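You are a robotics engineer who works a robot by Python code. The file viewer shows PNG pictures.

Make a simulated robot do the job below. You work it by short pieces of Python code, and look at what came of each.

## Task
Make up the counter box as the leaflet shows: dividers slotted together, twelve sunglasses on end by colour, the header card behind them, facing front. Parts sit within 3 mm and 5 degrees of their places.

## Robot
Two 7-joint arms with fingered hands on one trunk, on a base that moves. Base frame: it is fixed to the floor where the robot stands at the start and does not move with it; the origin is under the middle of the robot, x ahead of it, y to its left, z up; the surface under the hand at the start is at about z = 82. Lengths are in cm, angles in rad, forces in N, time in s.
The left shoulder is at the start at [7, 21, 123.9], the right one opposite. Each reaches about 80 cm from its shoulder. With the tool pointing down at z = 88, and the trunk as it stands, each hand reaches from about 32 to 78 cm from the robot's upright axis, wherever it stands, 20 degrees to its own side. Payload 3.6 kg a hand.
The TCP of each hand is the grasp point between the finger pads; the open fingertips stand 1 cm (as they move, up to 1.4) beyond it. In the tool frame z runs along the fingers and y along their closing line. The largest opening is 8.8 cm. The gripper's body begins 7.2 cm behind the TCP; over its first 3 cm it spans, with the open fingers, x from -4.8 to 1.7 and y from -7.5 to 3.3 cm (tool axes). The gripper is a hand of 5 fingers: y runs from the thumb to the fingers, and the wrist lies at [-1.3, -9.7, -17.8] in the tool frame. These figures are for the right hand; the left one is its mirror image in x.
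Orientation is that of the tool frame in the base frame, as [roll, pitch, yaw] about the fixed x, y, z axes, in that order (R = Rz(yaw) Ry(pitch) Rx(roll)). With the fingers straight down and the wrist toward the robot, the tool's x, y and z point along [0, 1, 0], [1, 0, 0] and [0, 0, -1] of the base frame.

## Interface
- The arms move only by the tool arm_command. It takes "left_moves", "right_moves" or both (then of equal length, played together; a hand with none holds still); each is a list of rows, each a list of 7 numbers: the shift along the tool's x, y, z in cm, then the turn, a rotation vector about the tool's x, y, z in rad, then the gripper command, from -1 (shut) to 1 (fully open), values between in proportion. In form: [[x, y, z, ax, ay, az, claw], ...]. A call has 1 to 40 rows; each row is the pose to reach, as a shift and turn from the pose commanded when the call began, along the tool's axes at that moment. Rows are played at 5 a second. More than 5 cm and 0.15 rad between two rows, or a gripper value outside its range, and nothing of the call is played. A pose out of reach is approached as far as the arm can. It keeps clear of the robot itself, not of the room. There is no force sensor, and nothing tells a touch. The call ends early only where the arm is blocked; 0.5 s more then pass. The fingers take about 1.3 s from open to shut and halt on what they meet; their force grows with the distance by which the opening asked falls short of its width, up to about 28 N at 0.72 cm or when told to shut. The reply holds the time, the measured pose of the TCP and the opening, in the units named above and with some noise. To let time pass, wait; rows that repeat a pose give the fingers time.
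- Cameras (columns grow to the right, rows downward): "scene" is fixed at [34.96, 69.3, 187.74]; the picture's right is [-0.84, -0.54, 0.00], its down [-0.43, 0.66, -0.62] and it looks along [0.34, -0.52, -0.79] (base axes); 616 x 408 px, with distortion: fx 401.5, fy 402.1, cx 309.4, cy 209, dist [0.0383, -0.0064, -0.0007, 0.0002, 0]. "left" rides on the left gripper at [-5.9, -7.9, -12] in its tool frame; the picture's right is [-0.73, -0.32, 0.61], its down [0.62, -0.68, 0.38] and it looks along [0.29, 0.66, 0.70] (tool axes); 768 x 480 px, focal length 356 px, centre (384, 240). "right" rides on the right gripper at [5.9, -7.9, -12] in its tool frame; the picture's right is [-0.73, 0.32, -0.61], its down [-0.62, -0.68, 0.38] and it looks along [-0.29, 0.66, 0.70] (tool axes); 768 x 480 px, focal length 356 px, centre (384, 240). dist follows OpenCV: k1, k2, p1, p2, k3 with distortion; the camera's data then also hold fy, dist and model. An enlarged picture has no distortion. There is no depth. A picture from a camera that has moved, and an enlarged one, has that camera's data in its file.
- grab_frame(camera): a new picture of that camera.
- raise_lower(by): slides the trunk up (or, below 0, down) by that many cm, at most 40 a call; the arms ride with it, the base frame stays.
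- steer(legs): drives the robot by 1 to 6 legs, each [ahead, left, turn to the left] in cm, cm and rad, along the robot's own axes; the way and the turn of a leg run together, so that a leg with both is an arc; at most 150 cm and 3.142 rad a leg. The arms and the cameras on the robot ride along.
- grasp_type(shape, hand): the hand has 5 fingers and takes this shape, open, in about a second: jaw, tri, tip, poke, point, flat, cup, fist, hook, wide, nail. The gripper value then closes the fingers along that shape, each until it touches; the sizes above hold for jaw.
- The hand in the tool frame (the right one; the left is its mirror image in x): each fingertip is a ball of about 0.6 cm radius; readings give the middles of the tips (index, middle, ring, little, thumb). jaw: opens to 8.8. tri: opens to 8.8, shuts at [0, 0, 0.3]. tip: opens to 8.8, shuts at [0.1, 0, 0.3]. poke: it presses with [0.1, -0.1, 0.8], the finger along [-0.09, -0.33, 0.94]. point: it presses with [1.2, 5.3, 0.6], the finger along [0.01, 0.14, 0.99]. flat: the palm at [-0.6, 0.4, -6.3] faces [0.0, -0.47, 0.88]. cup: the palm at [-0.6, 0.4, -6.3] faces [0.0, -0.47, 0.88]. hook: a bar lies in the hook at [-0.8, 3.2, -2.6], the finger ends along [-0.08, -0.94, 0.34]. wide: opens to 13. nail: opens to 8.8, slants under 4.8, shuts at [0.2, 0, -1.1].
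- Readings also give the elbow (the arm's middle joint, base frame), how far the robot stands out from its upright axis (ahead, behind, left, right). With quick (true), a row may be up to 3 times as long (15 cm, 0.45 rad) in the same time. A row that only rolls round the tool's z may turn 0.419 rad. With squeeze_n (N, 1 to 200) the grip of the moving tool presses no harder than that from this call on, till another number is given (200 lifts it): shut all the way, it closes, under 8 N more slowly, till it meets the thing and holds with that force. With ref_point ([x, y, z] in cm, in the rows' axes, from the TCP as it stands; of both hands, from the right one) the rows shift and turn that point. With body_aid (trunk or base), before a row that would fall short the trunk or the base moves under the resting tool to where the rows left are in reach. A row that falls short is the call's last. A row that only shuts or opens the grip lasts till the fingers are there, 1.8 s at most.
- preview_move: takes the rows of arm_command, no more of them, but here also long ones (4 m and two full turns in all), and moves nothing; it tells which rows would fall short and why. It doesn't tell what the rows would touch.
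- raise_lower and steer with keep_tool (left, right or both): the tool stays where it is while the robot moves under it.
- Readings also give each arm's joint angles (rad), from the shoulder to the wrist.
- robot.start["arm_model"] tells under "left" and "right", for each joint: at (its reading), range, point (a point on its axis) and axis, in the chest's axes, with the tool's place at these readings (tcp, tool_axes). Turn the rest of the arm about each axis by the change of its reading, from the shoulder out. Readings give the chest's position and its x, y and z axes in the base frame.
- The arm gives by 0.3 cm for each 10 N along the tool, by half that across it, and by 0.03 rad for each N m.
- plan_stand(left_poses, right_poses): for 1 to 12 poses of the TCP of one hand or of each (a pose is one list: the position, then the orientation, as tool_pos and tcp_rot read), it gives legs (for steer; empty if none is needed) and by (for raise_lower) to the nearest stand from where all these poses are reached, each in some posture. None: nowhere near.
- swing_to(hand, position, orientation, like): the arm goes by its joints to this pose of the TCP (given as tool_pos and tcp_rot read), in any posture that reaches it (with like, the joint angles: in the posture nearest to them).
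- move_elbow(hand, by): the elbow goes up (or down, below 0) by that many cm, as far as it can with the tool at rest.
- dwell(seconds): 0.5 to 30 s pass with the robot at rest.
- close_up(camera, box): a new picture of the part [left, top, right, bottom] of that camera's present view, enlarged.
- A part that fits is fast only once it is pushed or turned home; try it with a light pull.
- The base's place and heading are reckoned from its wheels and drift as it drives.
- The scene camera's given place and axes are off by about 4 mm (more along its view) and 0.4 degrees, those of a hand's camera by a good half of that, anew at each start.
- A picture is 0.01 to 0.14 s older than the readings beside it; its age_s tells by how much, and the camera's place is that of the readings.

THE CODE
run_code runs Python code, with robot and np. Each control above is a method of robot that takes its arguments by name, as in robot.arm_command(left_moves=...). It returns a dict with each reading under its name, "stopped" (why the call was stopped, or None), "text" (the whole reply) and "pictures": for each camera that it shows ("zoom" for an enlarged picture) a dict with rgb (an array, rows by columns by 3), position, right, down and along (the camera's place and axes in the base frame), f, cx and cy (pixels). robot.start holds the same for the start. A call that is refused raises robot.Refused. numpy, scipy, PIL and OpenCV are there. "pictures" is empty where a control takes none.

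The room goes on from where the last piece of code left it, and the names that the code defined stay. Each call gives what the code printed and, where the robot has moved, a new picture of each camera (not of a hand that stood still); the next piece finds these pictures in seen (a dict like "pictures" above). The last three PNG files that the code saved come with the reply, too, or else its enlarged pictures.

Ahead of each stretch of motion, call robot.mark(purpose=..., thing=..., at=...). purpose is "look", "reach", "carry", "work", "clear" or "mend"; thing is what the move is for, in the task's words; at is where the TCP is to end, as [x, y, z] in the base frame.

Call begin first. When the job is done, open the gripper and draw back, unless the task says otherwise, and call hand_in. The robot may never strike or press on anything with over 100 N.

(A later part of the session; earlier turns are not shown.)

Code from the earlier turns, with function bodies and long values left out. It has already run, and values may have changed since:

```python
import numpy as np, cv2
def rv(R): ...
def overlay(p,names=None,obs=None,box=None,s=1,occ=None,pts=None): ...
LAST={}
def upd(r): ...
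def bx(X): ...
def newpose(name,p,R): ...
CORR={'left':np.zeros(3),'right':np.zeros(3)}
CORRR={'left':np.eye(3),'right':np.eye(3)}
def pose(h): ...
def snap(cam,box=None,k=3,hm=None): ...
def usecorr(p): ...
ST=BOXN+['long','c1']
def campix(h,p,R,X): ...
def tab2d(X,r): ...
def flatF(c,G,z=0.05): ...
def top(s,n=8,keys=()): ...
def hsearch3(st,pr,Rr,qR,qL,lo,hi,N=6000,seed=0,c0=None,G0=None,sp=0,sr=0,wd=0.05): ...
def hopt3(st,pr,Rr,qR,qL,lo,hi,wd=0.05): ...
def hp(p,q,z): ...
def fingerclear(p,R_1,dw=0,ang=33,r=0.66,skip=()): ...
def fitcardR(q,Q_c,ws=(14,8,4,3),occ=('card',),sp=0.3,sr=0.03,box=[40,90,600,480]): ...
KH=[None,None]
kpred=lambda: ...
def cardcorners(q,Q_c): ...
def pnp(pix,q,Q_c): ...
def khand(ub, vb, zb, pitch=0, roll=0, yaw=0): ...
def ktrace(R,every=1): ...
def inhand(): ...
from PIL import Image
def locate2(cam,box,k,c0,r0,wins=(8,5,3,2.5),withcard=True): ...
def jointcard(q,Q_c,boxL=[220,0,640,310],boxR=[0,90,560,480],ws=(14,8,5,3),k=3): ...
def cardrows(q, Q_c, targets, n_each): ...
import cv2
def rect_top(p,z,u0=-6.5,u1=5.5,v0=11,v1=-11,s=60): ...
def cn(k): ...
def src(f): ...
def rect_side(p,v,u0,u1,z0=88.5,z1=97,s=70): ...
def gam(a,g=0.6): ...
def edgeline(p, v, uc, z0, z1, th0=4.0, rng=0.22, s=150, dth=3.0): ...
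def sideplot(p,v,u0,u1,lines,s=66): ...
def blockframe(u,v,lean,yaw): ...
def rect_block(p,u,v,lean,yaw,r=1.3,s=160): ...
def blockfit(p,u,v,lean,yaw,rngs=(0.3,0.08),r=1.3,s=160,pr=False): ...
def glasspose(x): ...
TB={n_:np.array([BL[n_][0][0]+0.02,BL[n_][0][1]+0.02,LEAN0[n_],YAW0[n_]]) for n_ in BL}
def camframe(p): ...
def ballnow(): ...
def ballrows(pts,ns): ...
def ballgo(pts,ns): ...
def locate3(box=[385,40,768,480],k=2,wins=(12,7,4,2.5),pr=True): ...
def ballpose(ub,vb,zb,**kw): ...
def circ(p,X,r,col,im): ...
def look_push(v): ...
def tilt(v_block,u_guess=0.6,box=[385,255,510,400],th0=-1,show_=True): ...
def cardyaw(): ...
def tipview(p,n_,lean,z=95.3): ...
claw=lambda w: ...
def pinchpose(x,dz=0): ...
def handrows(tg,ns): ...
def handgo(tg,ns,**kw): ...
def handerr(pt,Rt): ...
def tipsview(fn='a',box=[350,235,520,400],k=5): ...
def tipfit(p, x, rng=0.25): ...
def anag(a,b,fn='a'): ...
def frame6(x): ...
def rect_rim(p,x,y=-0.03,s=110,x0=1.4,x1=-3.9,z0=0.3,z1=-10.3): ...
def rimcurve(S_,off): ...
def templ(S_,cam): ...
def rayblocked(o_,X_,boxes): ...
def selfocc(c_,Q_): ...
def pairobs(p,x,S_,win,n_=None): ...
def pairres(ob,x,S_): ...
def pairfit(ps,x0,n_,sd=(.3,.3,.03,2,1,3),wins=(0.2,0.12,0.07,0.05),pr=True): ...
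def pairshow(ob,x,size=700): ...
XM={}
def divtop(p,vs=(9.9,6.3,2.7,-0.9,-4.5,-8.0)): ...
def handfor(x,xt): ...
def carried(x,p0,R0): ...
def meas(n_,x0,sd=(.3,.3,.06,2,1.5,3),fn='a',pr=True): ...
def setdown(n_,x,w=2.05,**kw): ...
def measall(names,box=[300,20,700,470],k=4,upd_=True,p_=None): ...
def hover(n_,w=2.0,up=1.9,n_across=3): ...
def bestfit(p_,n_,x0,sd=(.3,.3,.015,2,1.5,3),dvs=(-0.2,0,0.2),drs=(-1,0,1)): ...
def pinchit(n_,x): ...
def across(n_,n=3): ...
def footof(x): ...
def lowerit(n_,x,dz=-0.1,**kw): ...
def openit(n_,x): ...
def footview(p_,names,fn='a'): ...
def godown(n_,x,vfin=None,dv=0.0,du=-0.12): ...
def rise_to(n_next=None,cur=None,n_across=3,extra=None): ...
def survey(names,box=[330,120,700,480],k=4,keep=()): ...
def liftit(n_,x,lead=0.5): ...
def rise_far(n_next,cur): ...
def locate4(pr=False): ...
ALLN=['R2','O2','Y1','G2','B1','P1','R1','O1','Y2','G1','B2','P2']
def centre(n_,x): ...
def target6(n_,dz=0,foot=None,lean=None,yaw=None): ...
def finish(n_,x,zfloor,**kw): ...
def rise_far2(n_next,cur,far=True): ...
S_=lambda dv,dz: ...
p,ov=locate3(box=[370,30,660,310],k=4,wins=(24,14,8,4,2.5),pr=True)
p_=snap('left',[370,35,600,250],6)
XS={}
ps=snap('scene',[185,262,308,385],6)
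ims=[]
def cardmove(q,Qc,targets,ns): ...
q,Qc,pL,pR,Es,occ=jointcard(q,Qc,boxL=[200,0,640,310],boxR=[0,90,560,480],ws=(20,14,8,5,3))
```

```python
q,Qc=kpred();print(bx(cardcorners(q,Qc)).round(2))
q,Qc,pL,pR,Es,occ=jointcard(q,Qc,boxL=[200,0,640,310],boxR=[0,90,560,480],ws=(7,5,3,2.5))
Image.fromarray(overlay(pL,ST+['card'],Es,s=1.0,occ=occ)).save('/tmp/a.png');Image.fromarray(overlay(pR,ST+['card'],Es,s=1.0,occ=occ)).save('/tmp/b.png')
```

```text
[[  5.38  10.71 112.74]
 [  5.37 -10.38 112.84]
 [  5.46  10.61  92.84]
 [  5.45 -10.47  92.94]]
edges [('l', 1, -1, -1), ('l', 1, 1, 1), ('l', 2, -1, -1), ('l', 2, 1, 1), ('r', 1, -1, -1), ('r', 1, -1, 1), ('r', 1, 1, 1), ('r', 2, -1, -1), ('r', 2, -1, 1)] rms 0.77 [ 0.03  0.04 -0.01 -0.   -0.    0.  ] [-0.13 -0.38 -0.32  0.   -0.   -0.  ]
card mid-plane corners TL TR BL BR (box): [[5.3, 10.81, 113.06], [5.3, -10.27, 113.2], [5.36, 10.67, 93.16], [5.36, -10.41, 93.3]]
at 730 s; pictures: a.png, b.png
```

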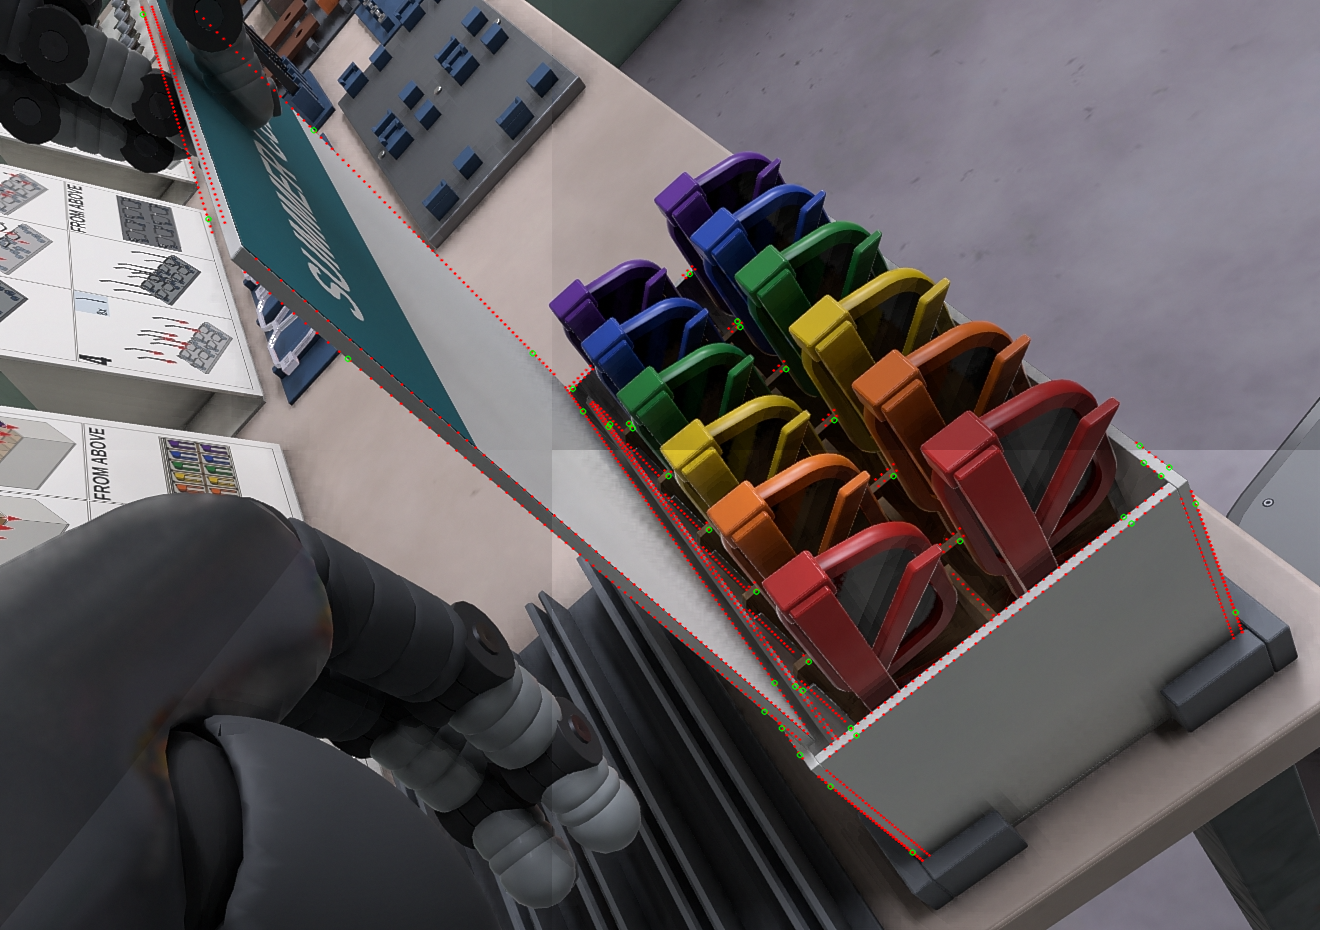

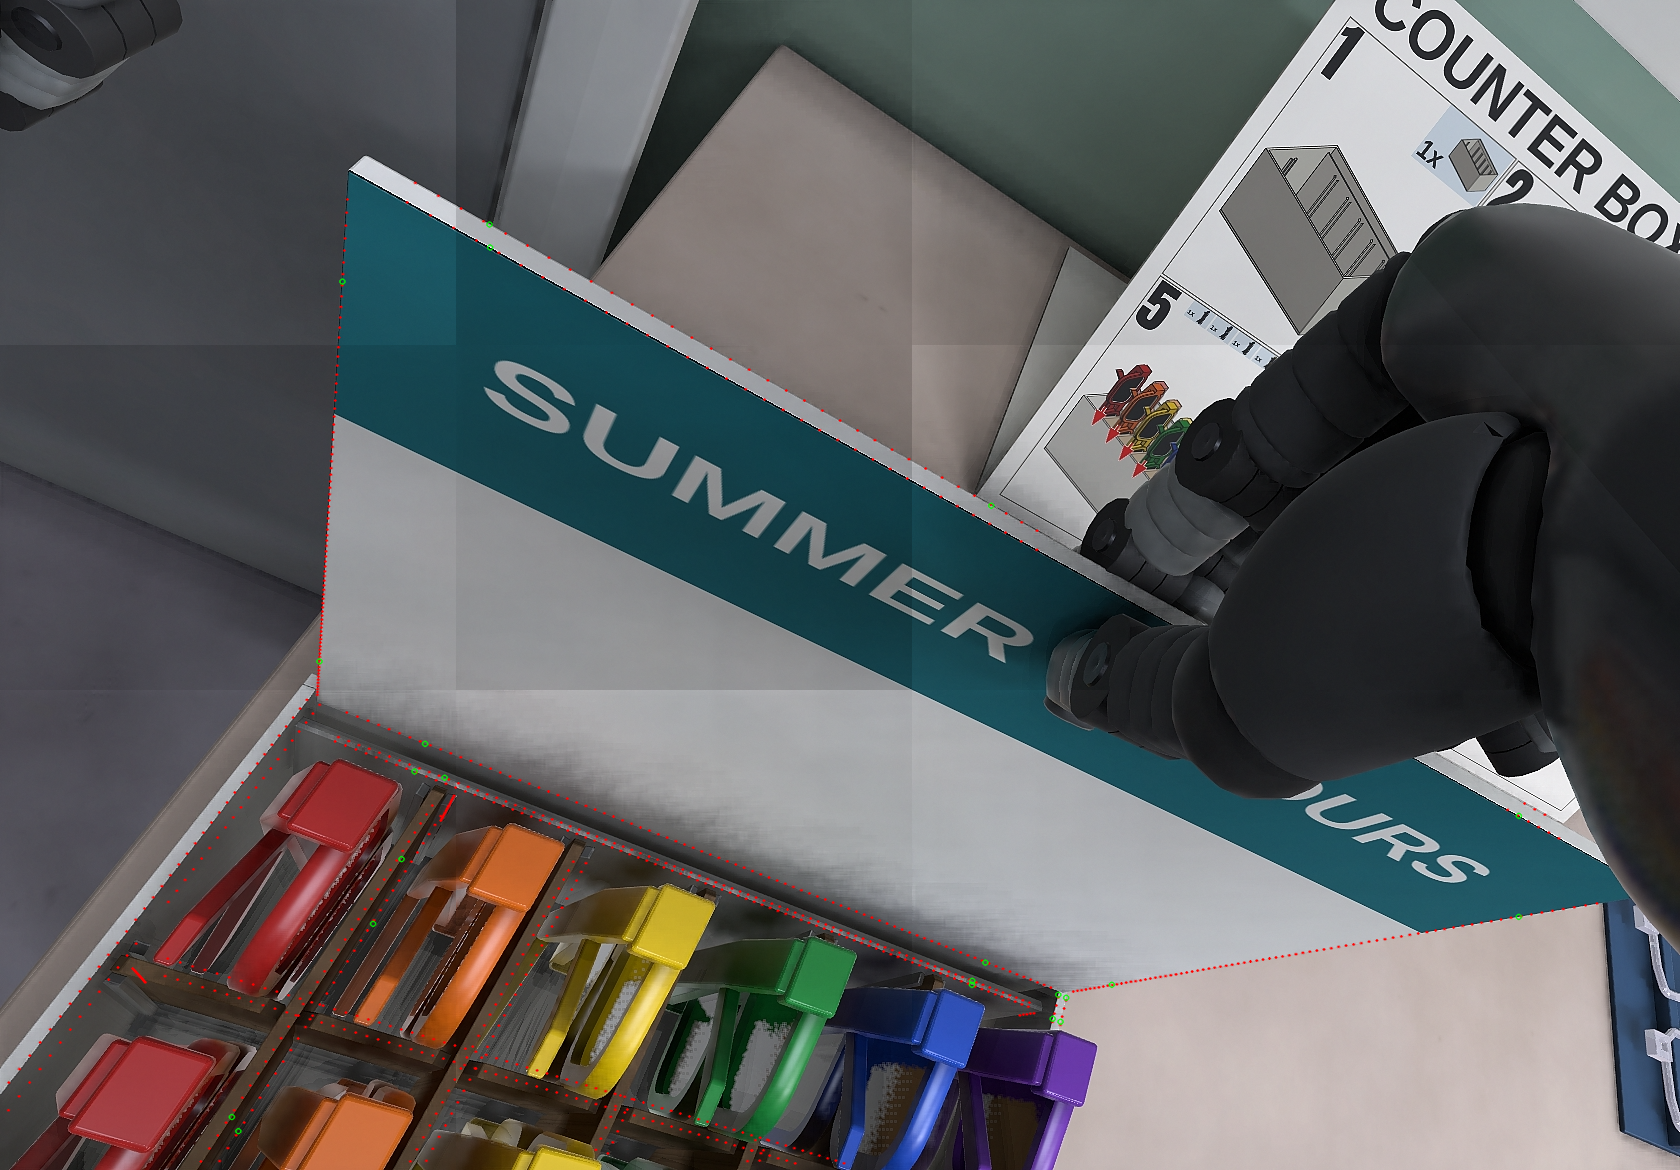

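```python
print(CORR['right'],np.degrees(rv(CORRR['right'])))
q,Qc=kpred();n=newpose('card',q,Qc)
p,Es,occ=locate2('right',[0,270,420,480],4,CORR['right'].copy(),np.degrees(rv(CORRR['right'])),wins=(22,14,8,5,3))
Image.fromarray(overlay(p,ST+['card'],Es,s=1.0,occ=occ)).save('/tmp/a.png')
```

```text
[0.14 0.25 0.13] [0.11 0.1  0.23]
right box edges 11 [('boxL', 0, -1, 1), ('boxL', 0, 1, 1), ('boxR', 0, -1, 1), ('boxR', 0, 1, 1), ('boxI', 1, 1, 1), ('c3', 1, -1, 1), ('c3', 1, 1, 1), ('c4', 1, -1, 1), ('c4', 1, 1, 1), ('c5', 1, -1, 1), ('c5', 1, 1, 1)] rms 0.66 [-0.07 -0.06 -0.02  0.   -0.    0.  ]
at 730 s; pictures: a.png
```

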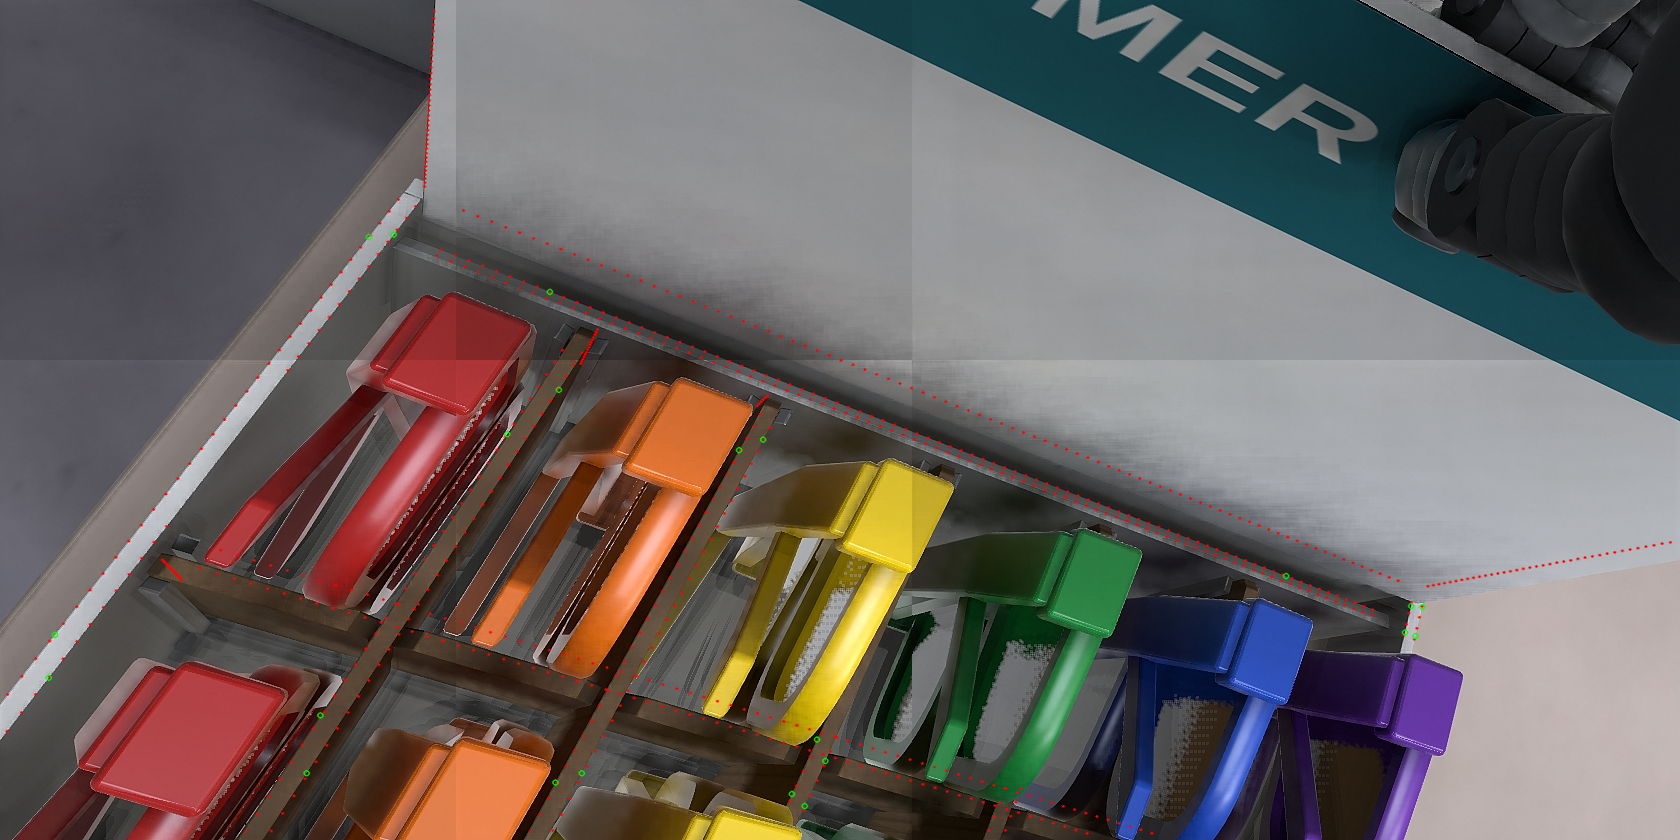

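```python
usecorr(p);q,Qc=kpred();print(bx(cardcorners(q,Qc)).round(2))
q,Qc,pL,pR,Es,occ=jointcard(q,Qc,boxL=[200,0,640,310],boxR=[0,90,560,480],ws=(7,5,3,2.5))
Image.fromarray(overlay(pR,ST+['card'],Es,s=0.8,occ=occ)).save('/tmp/b.png')
ims=[]
for cam,bxx in (('right',[80,295,140,345]),('right',[325,400,385,450]),('left',[440,220,500,270]),('left',[365,105,425,155])):
    pz=snap(cam,bxx,6);ims.append(cv2.resize(gam(pz['rgb'],.7),None,fx=2,fy=2,interpolation=cv2.INTER_CUBIC))
Image.fromarray(np.vstack([np.hstack(ims[:2]),np.hstack(ims[2:])])).save('/tmp/c.png')
```

```text
[[  5.12  10.53 112.73]
 [  5.11 -10.55 112.83]
 [  5.18  10.44  92.83]
 [  5.16 -10.64  92.93]]
edges [('l', 1, -1, -1), ('l', 1, -1, 1), ('l', 1, 1, 1), ('l', 2, -1, -1), ('l', 2, 1, 1), ('r', 1, -1, -1), ('r', 1, -1, 1), ('r', 1, 1, 1), ('r', 2, -1, -1), ('r', 2, -1, 1)] rms 0.53 [ 0.04  0.05 -0.01 -0.   -0.   -0.  ] [-0.11 -0.14  0.04  0.   -0.   -0.  ]
card mid-plane corners TL TR BL BR (box): [[5.36, 10.56, 112.72], [5.36, -10.52, 112.84], [5.43, 10.44, 92.82], [5.43, -10.64, 92.94]]
at 730 s; pictures: b.png
```

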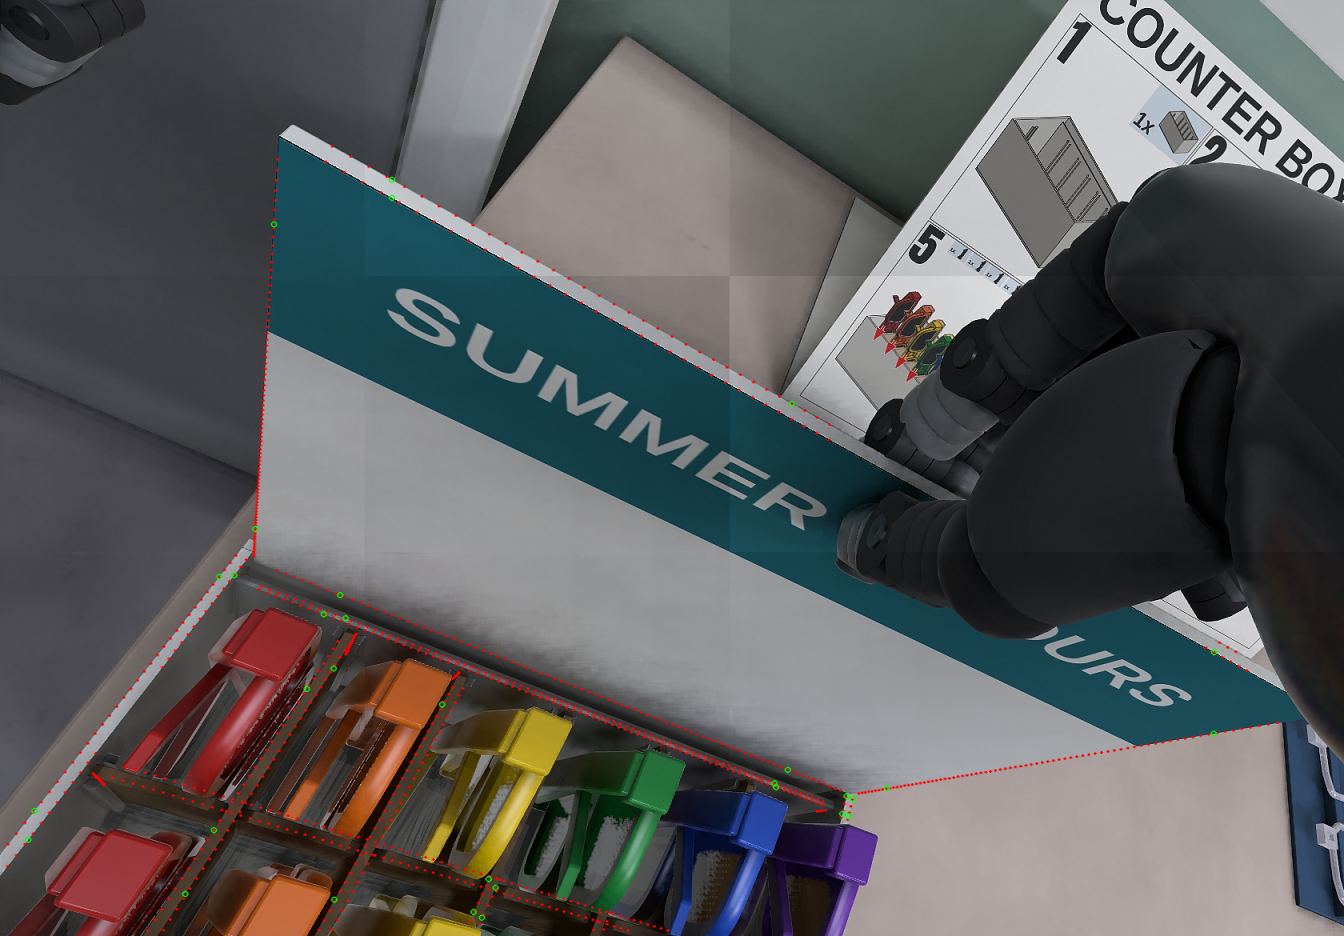

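```python
usecorr(pL);usecorr(pR)
p_h,R_h=pose('right');KH[:]=[R_h.T@(q-p_h),R_h.T@Qc]
q,Qc=cardmove(q,Qc,[(5.29,0.0,92.72)],[2])
q,Qc,pL,pR,Es,occ=jointcard(q,Qc,boxL=[200,0,640,310],boxR=[0,90,560,480],ws=(7,5,3,2.5))
def corners4(fn='a'):
    ims=[]
    for cam,bxx in (('right',[80,295,140,345]),('right',[325,400,385,450]),('left',[440,220,500,270]),('left',[365,105,425,155])):
        pz=snap(cam,bxx,6);ims.append(cv2.resize(gam(pz['rgb'],.7),(720,600),interpolation=cv2.INTER_CUBIC))
    Image.fromarray(np.vstack([np.hstack(ims[:2]),np.hstack(ims[2:])])).save(f'/tmp/{fn}.png')
corners4()
```

```text
t 731.2 stopped None ('right tips', [[0.66, 0.31, 0.38], [-0.73, 0.46, 0.25], [0.02, -0.67, 0.12]], 'yaw 6')
edges [('l', 1, -1, -1), ('l', 1, -1, 1), ('l', 1, 1, 1), ('l', 2, -1, -1), ('l', 2, 1, 1), ('r', 1, -1, -1), ('r', 1, -1, 1), ('r', 1, 1, 1), ('r', 2, -1, -1), ('r', 2, -1, 1)] rms 0.58 [ 0.03  0.05  0.   -0.   -0.   -0.  ] [-0.04 -0.1  -0.01  0.   -0.   -0.  ]
card mid-plane corners TL TR BL BR (box): [[5.15, 10.52, 112.56], [5.38, -10.57, 112.56], [5.1, 10.52, 92.66], [5.33, -10.56, 92.66]]
at 731 s; pictures: scene, a.png
```

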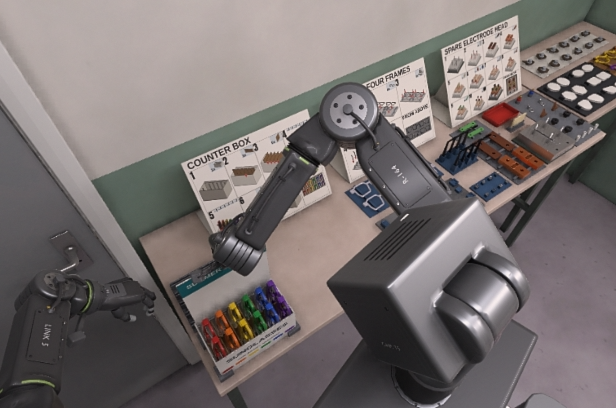

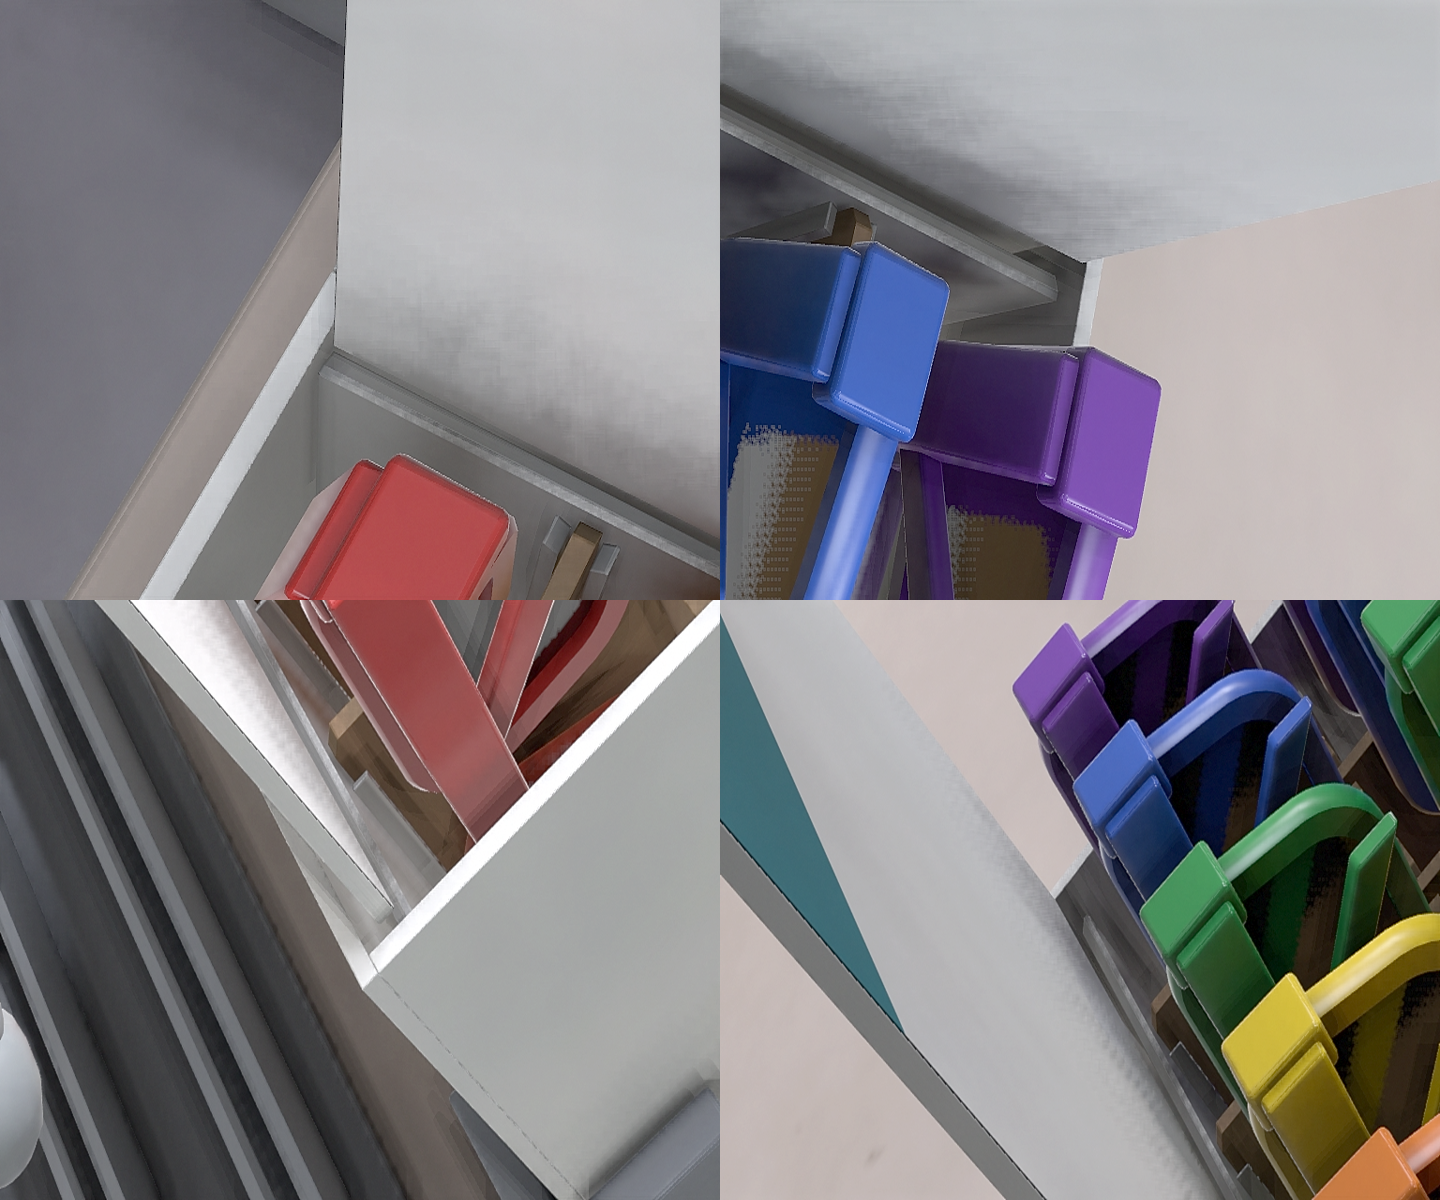

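```python
q,Qc=cardmove(q,Qc,[(5.27,0.0,92.35),(5.32,0.0,92.05)],[2,1])
q,Qc,pL,pR,Es,occ=jointcard(q,Qc,boxL=[200,0,640,310],boxR=[0,90,560,480],ws=(7,5,3,2.5))
corners4()
```

```text
t 732.3 stopped None ('right tips', [[0.66, 0.31, 0.38], [-0.73, 0.46, 0.25], [0.02, -0.67, 0.12]], 'yaw 6')
edges [('l', 1, -1, -1), ('l', 1, -1, 1), ('l', 1, 1, 1), ('l', 2, -1, -1), ('l', 2, 1, 1), ('r', 1, -1, -1), ('r', 1, -1, 1), ('r', 1, 1, 1), ('r', 2, -1, -1), ('r', 2, -1, 1)] rms 0.52 [ 0.04  0.05 -0.01 -0.   -0.   -0.  ] [-0.08 -0.13  0.01  0.   -0.   -0.  ]
card mid-plane corners TL TR BL BR (box): [[5.37, 10.51, 112.0], [5.42, -10.57, 112.01], [5.32, 10.5, 92.1], [5.37, -10.58, 92.11]]
at 732 s; pictures: scene, right, a.png
```

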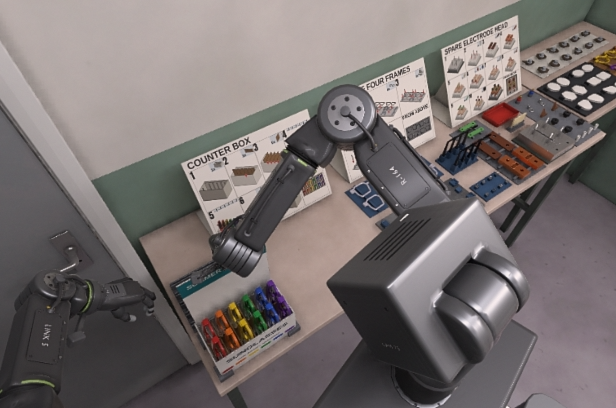

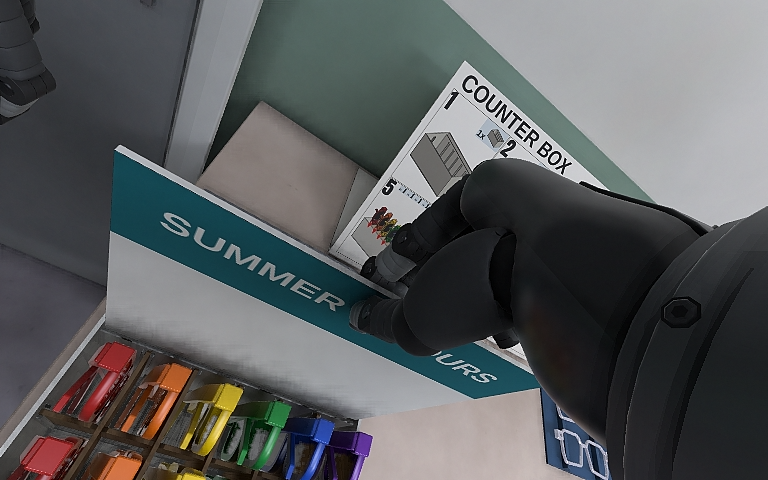

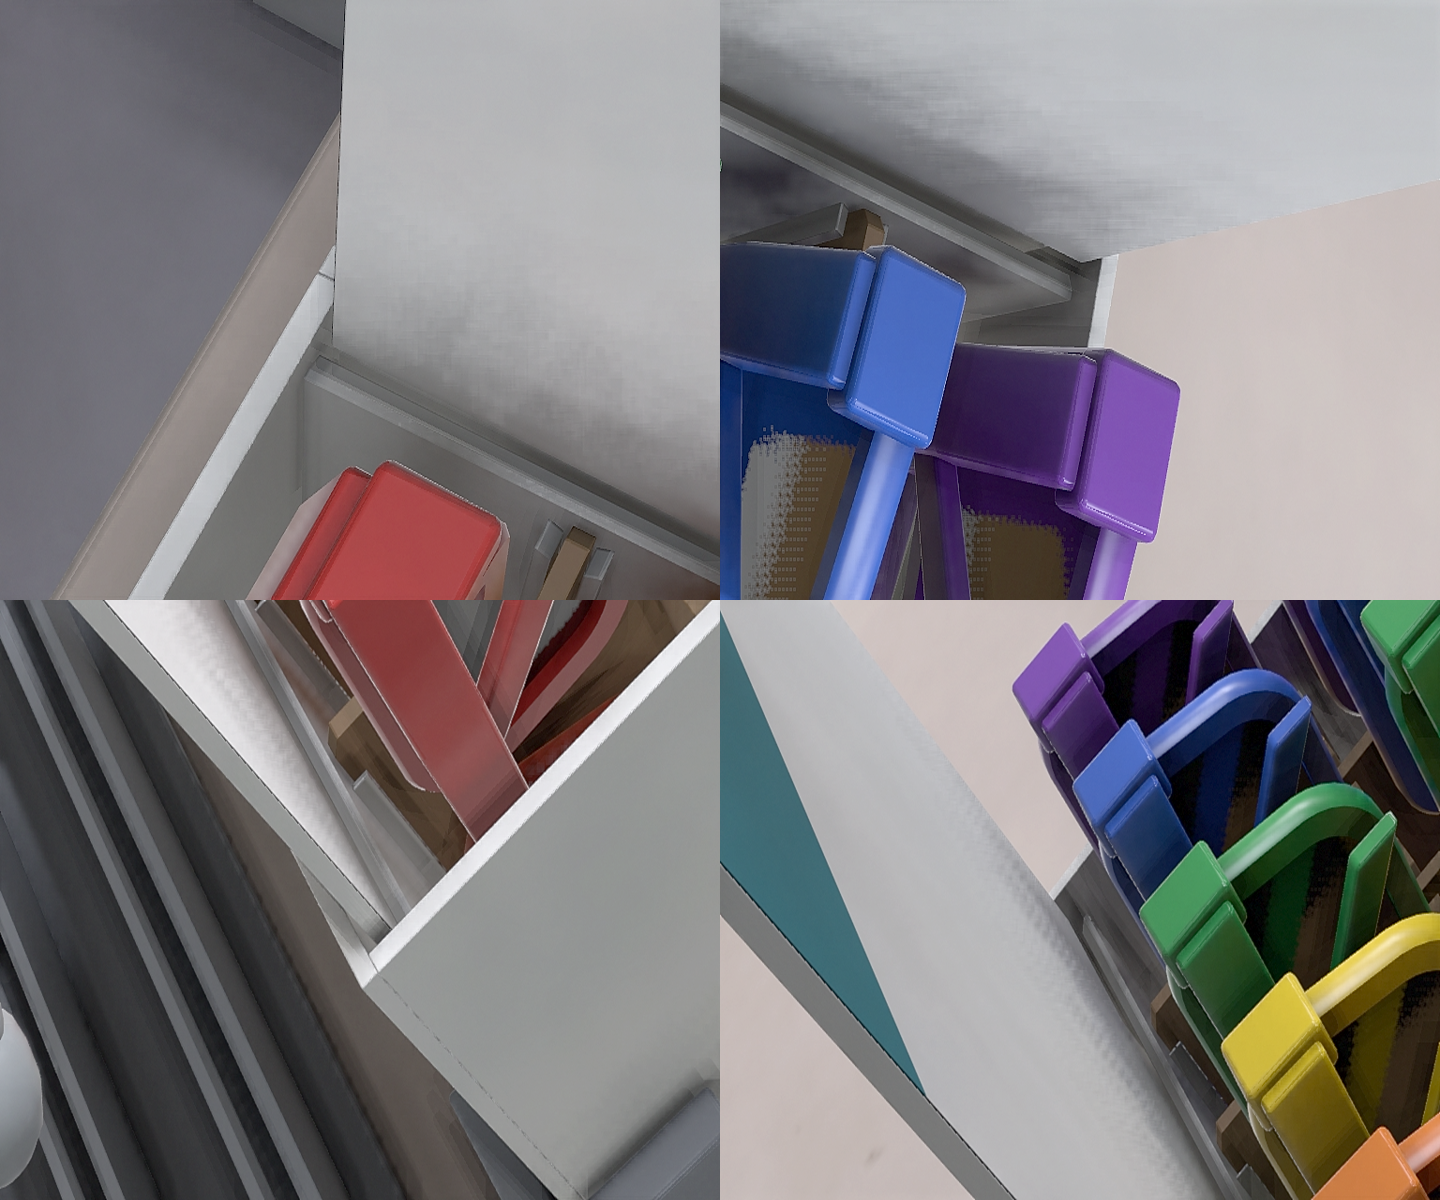

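```python
q,Qc=cardmove(q,Qc,[(5.34,0.0,91.4),(5.32,0.0,90.2)],[2,2])
q,Qc,pL,pR,Es,occ=jointcard(q,Qc,boxL=[200,0,640,310],boxR=[0,90,560,480],ws=(7,5,3,2.5))
corners4()
```

```text
t 733.6 stopped None ('right tips', [[0.66, 0.31, 0.38], [-0.73, 0.46, 0.25], [0.02, -0.67, 0.12]], 'yaw 6')
edges [('l', 1, -1, -1), ('l', 1, -1, 1), ('l', 1, 1, 1), ('l', 2, -1, -1), ('l', 2, 1, 1), ('r', 1, -1, 1), ('r', 1, 1, 1), ('r', 2, -1, -1), ('r', 2, -1, 1)] rms 0.77 [ 0.05  0.04 -0.01 -0.   -0.   -0.  ] [-0.04 -0.13  0.    0.   -0.   -0.  ]
card mid-plane corners TL TR BL BR (box): [[5.21, 10.52, 110.03], [5.27, -10.57, 110.03], [5.36, 10.52, 90.13], [5.42, -10.56, 90.13]]
at 734 s; pictures: scene, right, a.png
```

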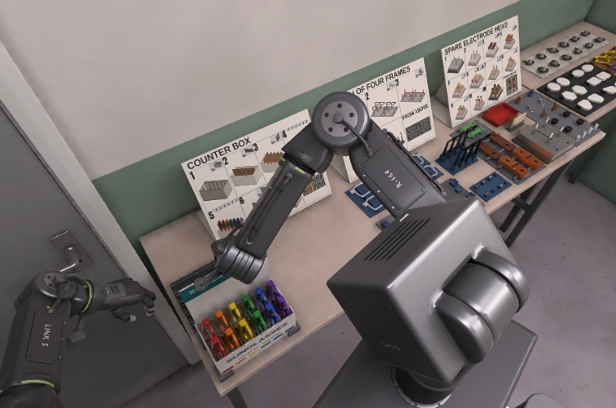

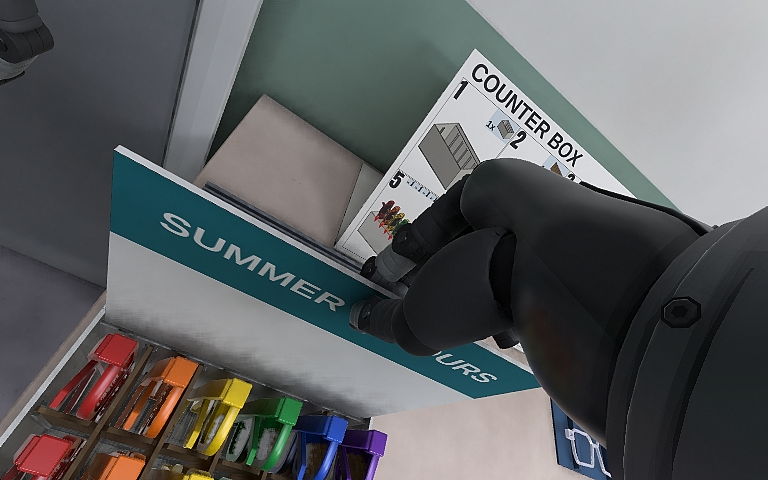

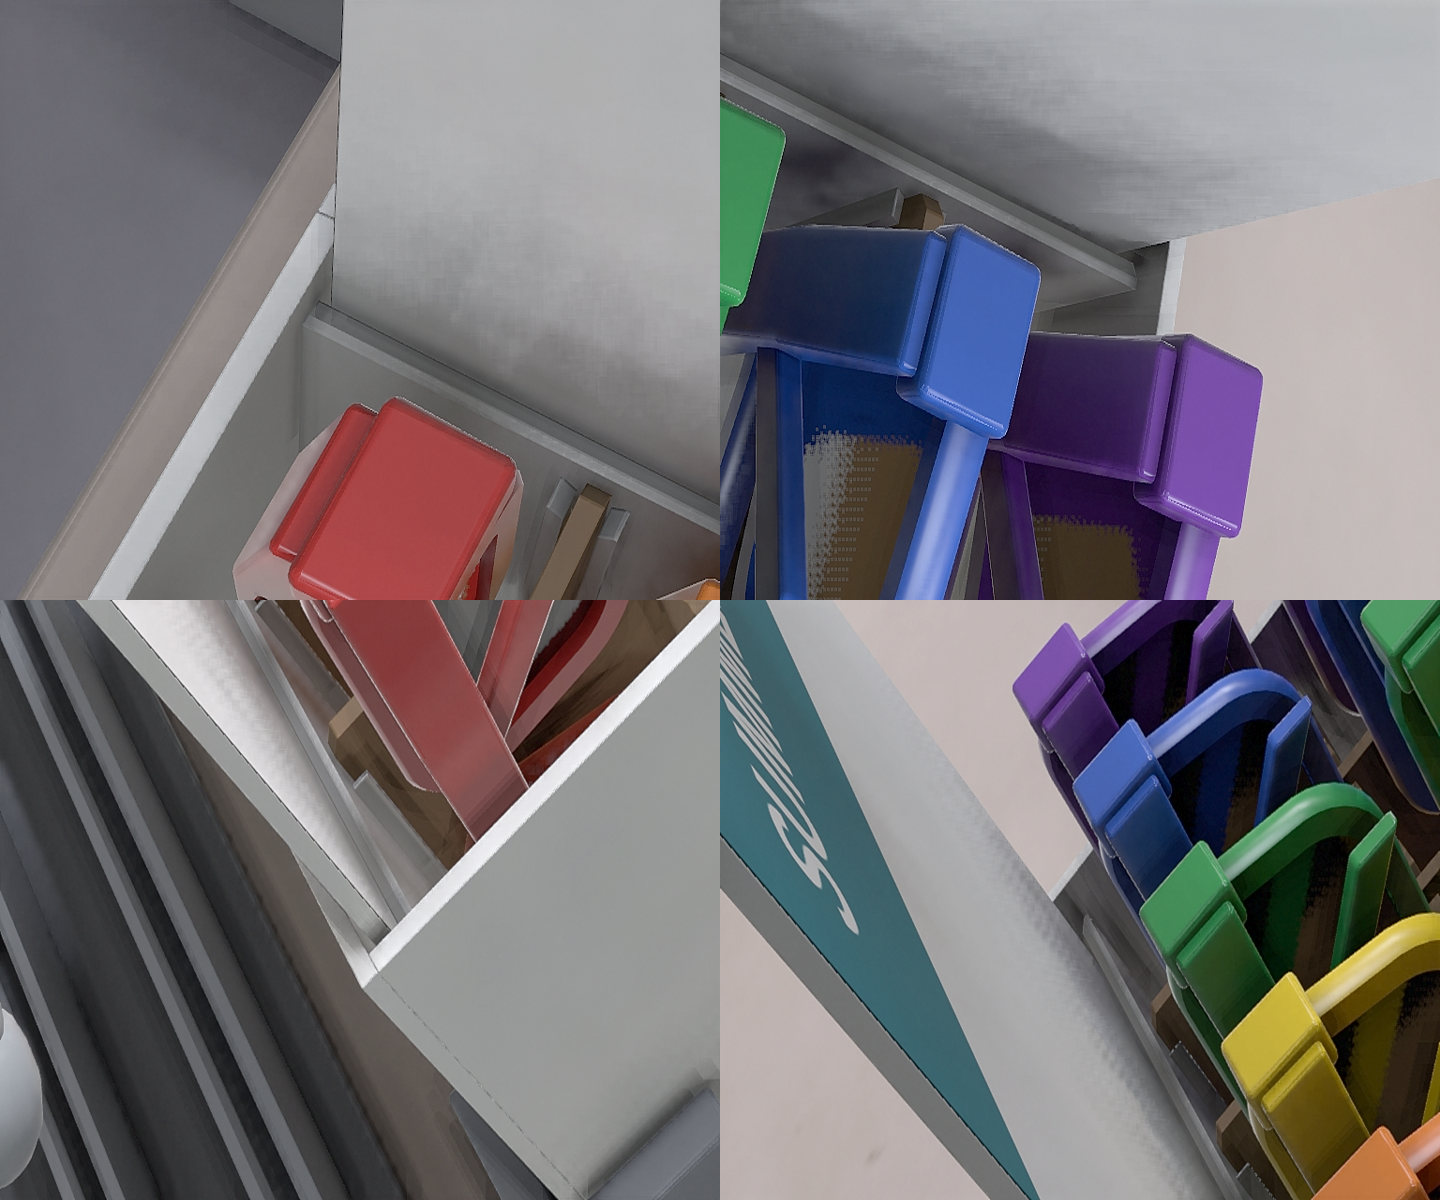

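```python
q,Qc=cardmove(q,Qc,[(5.31,0.0,89.4),(5.31,0.0,83.6),(5.31,0.0,82.8)],[1,5,2])
q,Qc,pL,pR,Es,occ=jointcard(q,Qc,boxL=[200,0,640,310],boxR=[0,90,560,480],ws=(7,5,3,2.5))
Image.fromarray(overlay(pL,ST+['card'],Es,s=1.0,occ=occ)).save('/tmp/a.png')
```

```text
t 735.6 stopped None ('right tips', [[0.66, 0.31, 0.38], [-0.73, 0.46, 0.25], [0.09, -0.75, 0.23]], 'yaw 6')
edges [('l', 1, -1, 1), ('l', 1, 1, 1), ('l', 2, -1, -1), ('l', 2, 1, 1), ('r', 1, -1, 1), ('r', 1, 1, 1), ('r', 2, -1, -1), ('r', 2, -1, 1)] rms 0.54 [ 0.01  0.05  0.   -0.   -0.   -0.  ] [ 0.05 -0.12 -0.    0.   -0.   -0.  ]
card mid-plane corners TL TR BL BR (box): [[5.31, 10.72, 102.76], [5.22, -10.36, 102.93], [5.46, 10.55, 82.86], [5.37, -10.53, 83.04]]
at 736 s; pictures: scene, right, a.png
```

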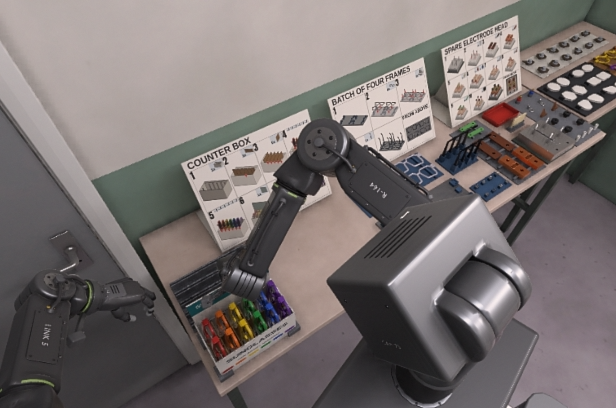

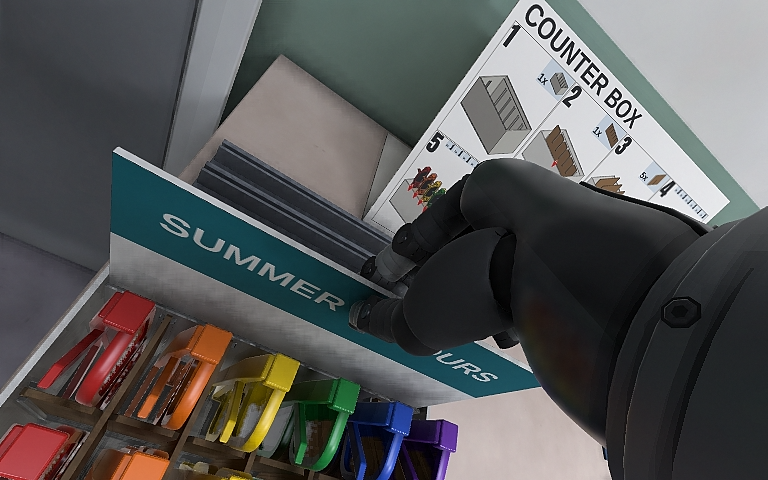

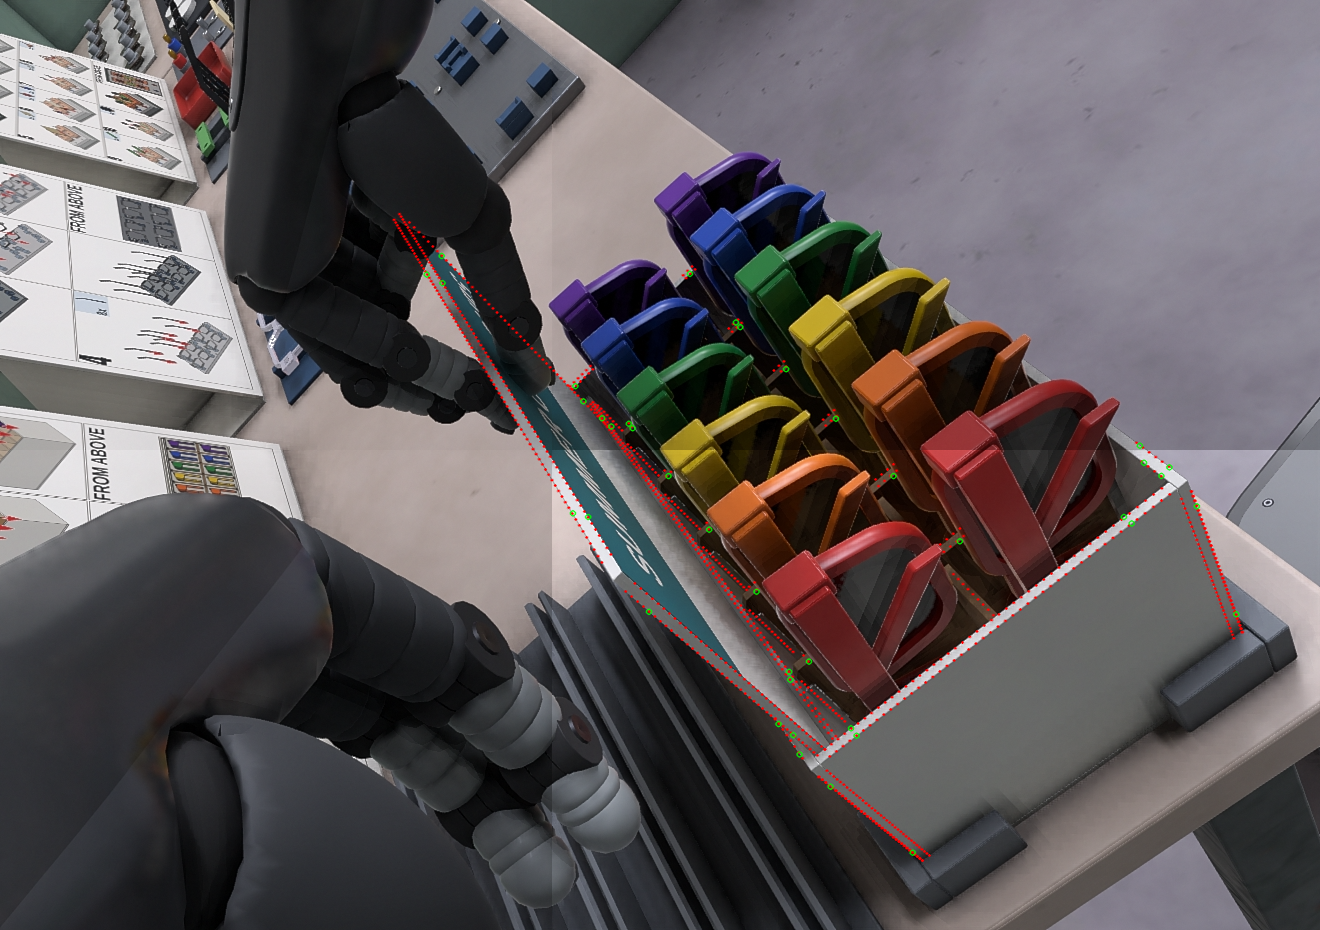

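```python
q,Qc=cardmove(q,Qc,[(5.31,0.0,82.36)],[3])
q,Qc,pL,pR,Es,occ=jointcard(q,Qc,boxL=[200,0,640,310],boxR=[0,90,560,480],ws=(7,5,3,2.5))
```

```text
t 736.4 stopped None ('right tips', [[0.66, 0.31, 0.38], [-0.73, 0.46, 0.25], [0.09, -0.75, 0.23]], 'yaw 6')
edges [('l', 1, -1, 1), ('l', 1, 1, 1), ('l', 2, 1, 1), ('r', 1, -1, 1), ('r', 1, 1, 1), ('r', 2, -1, -1), ('r', 2, -1, 1)] rms 0.53 [ 0.02  0.05 -0.   -0.   -0.   -0.  ] [-0.   -0.14 -0.01  0.   -0.   -0.  ]
card mid-plane corners TL TR BL BR (box): [[5.44, 10.51, 102.32], [5.31, -10.57, 102.4], [5.44, 10.44, 82.42], [5.31, -10.64, 82.5]]
at 736 s; pictures: scene, right, 3857_zoom.png, 3858_zoom.png, 3859_zoom.png
```

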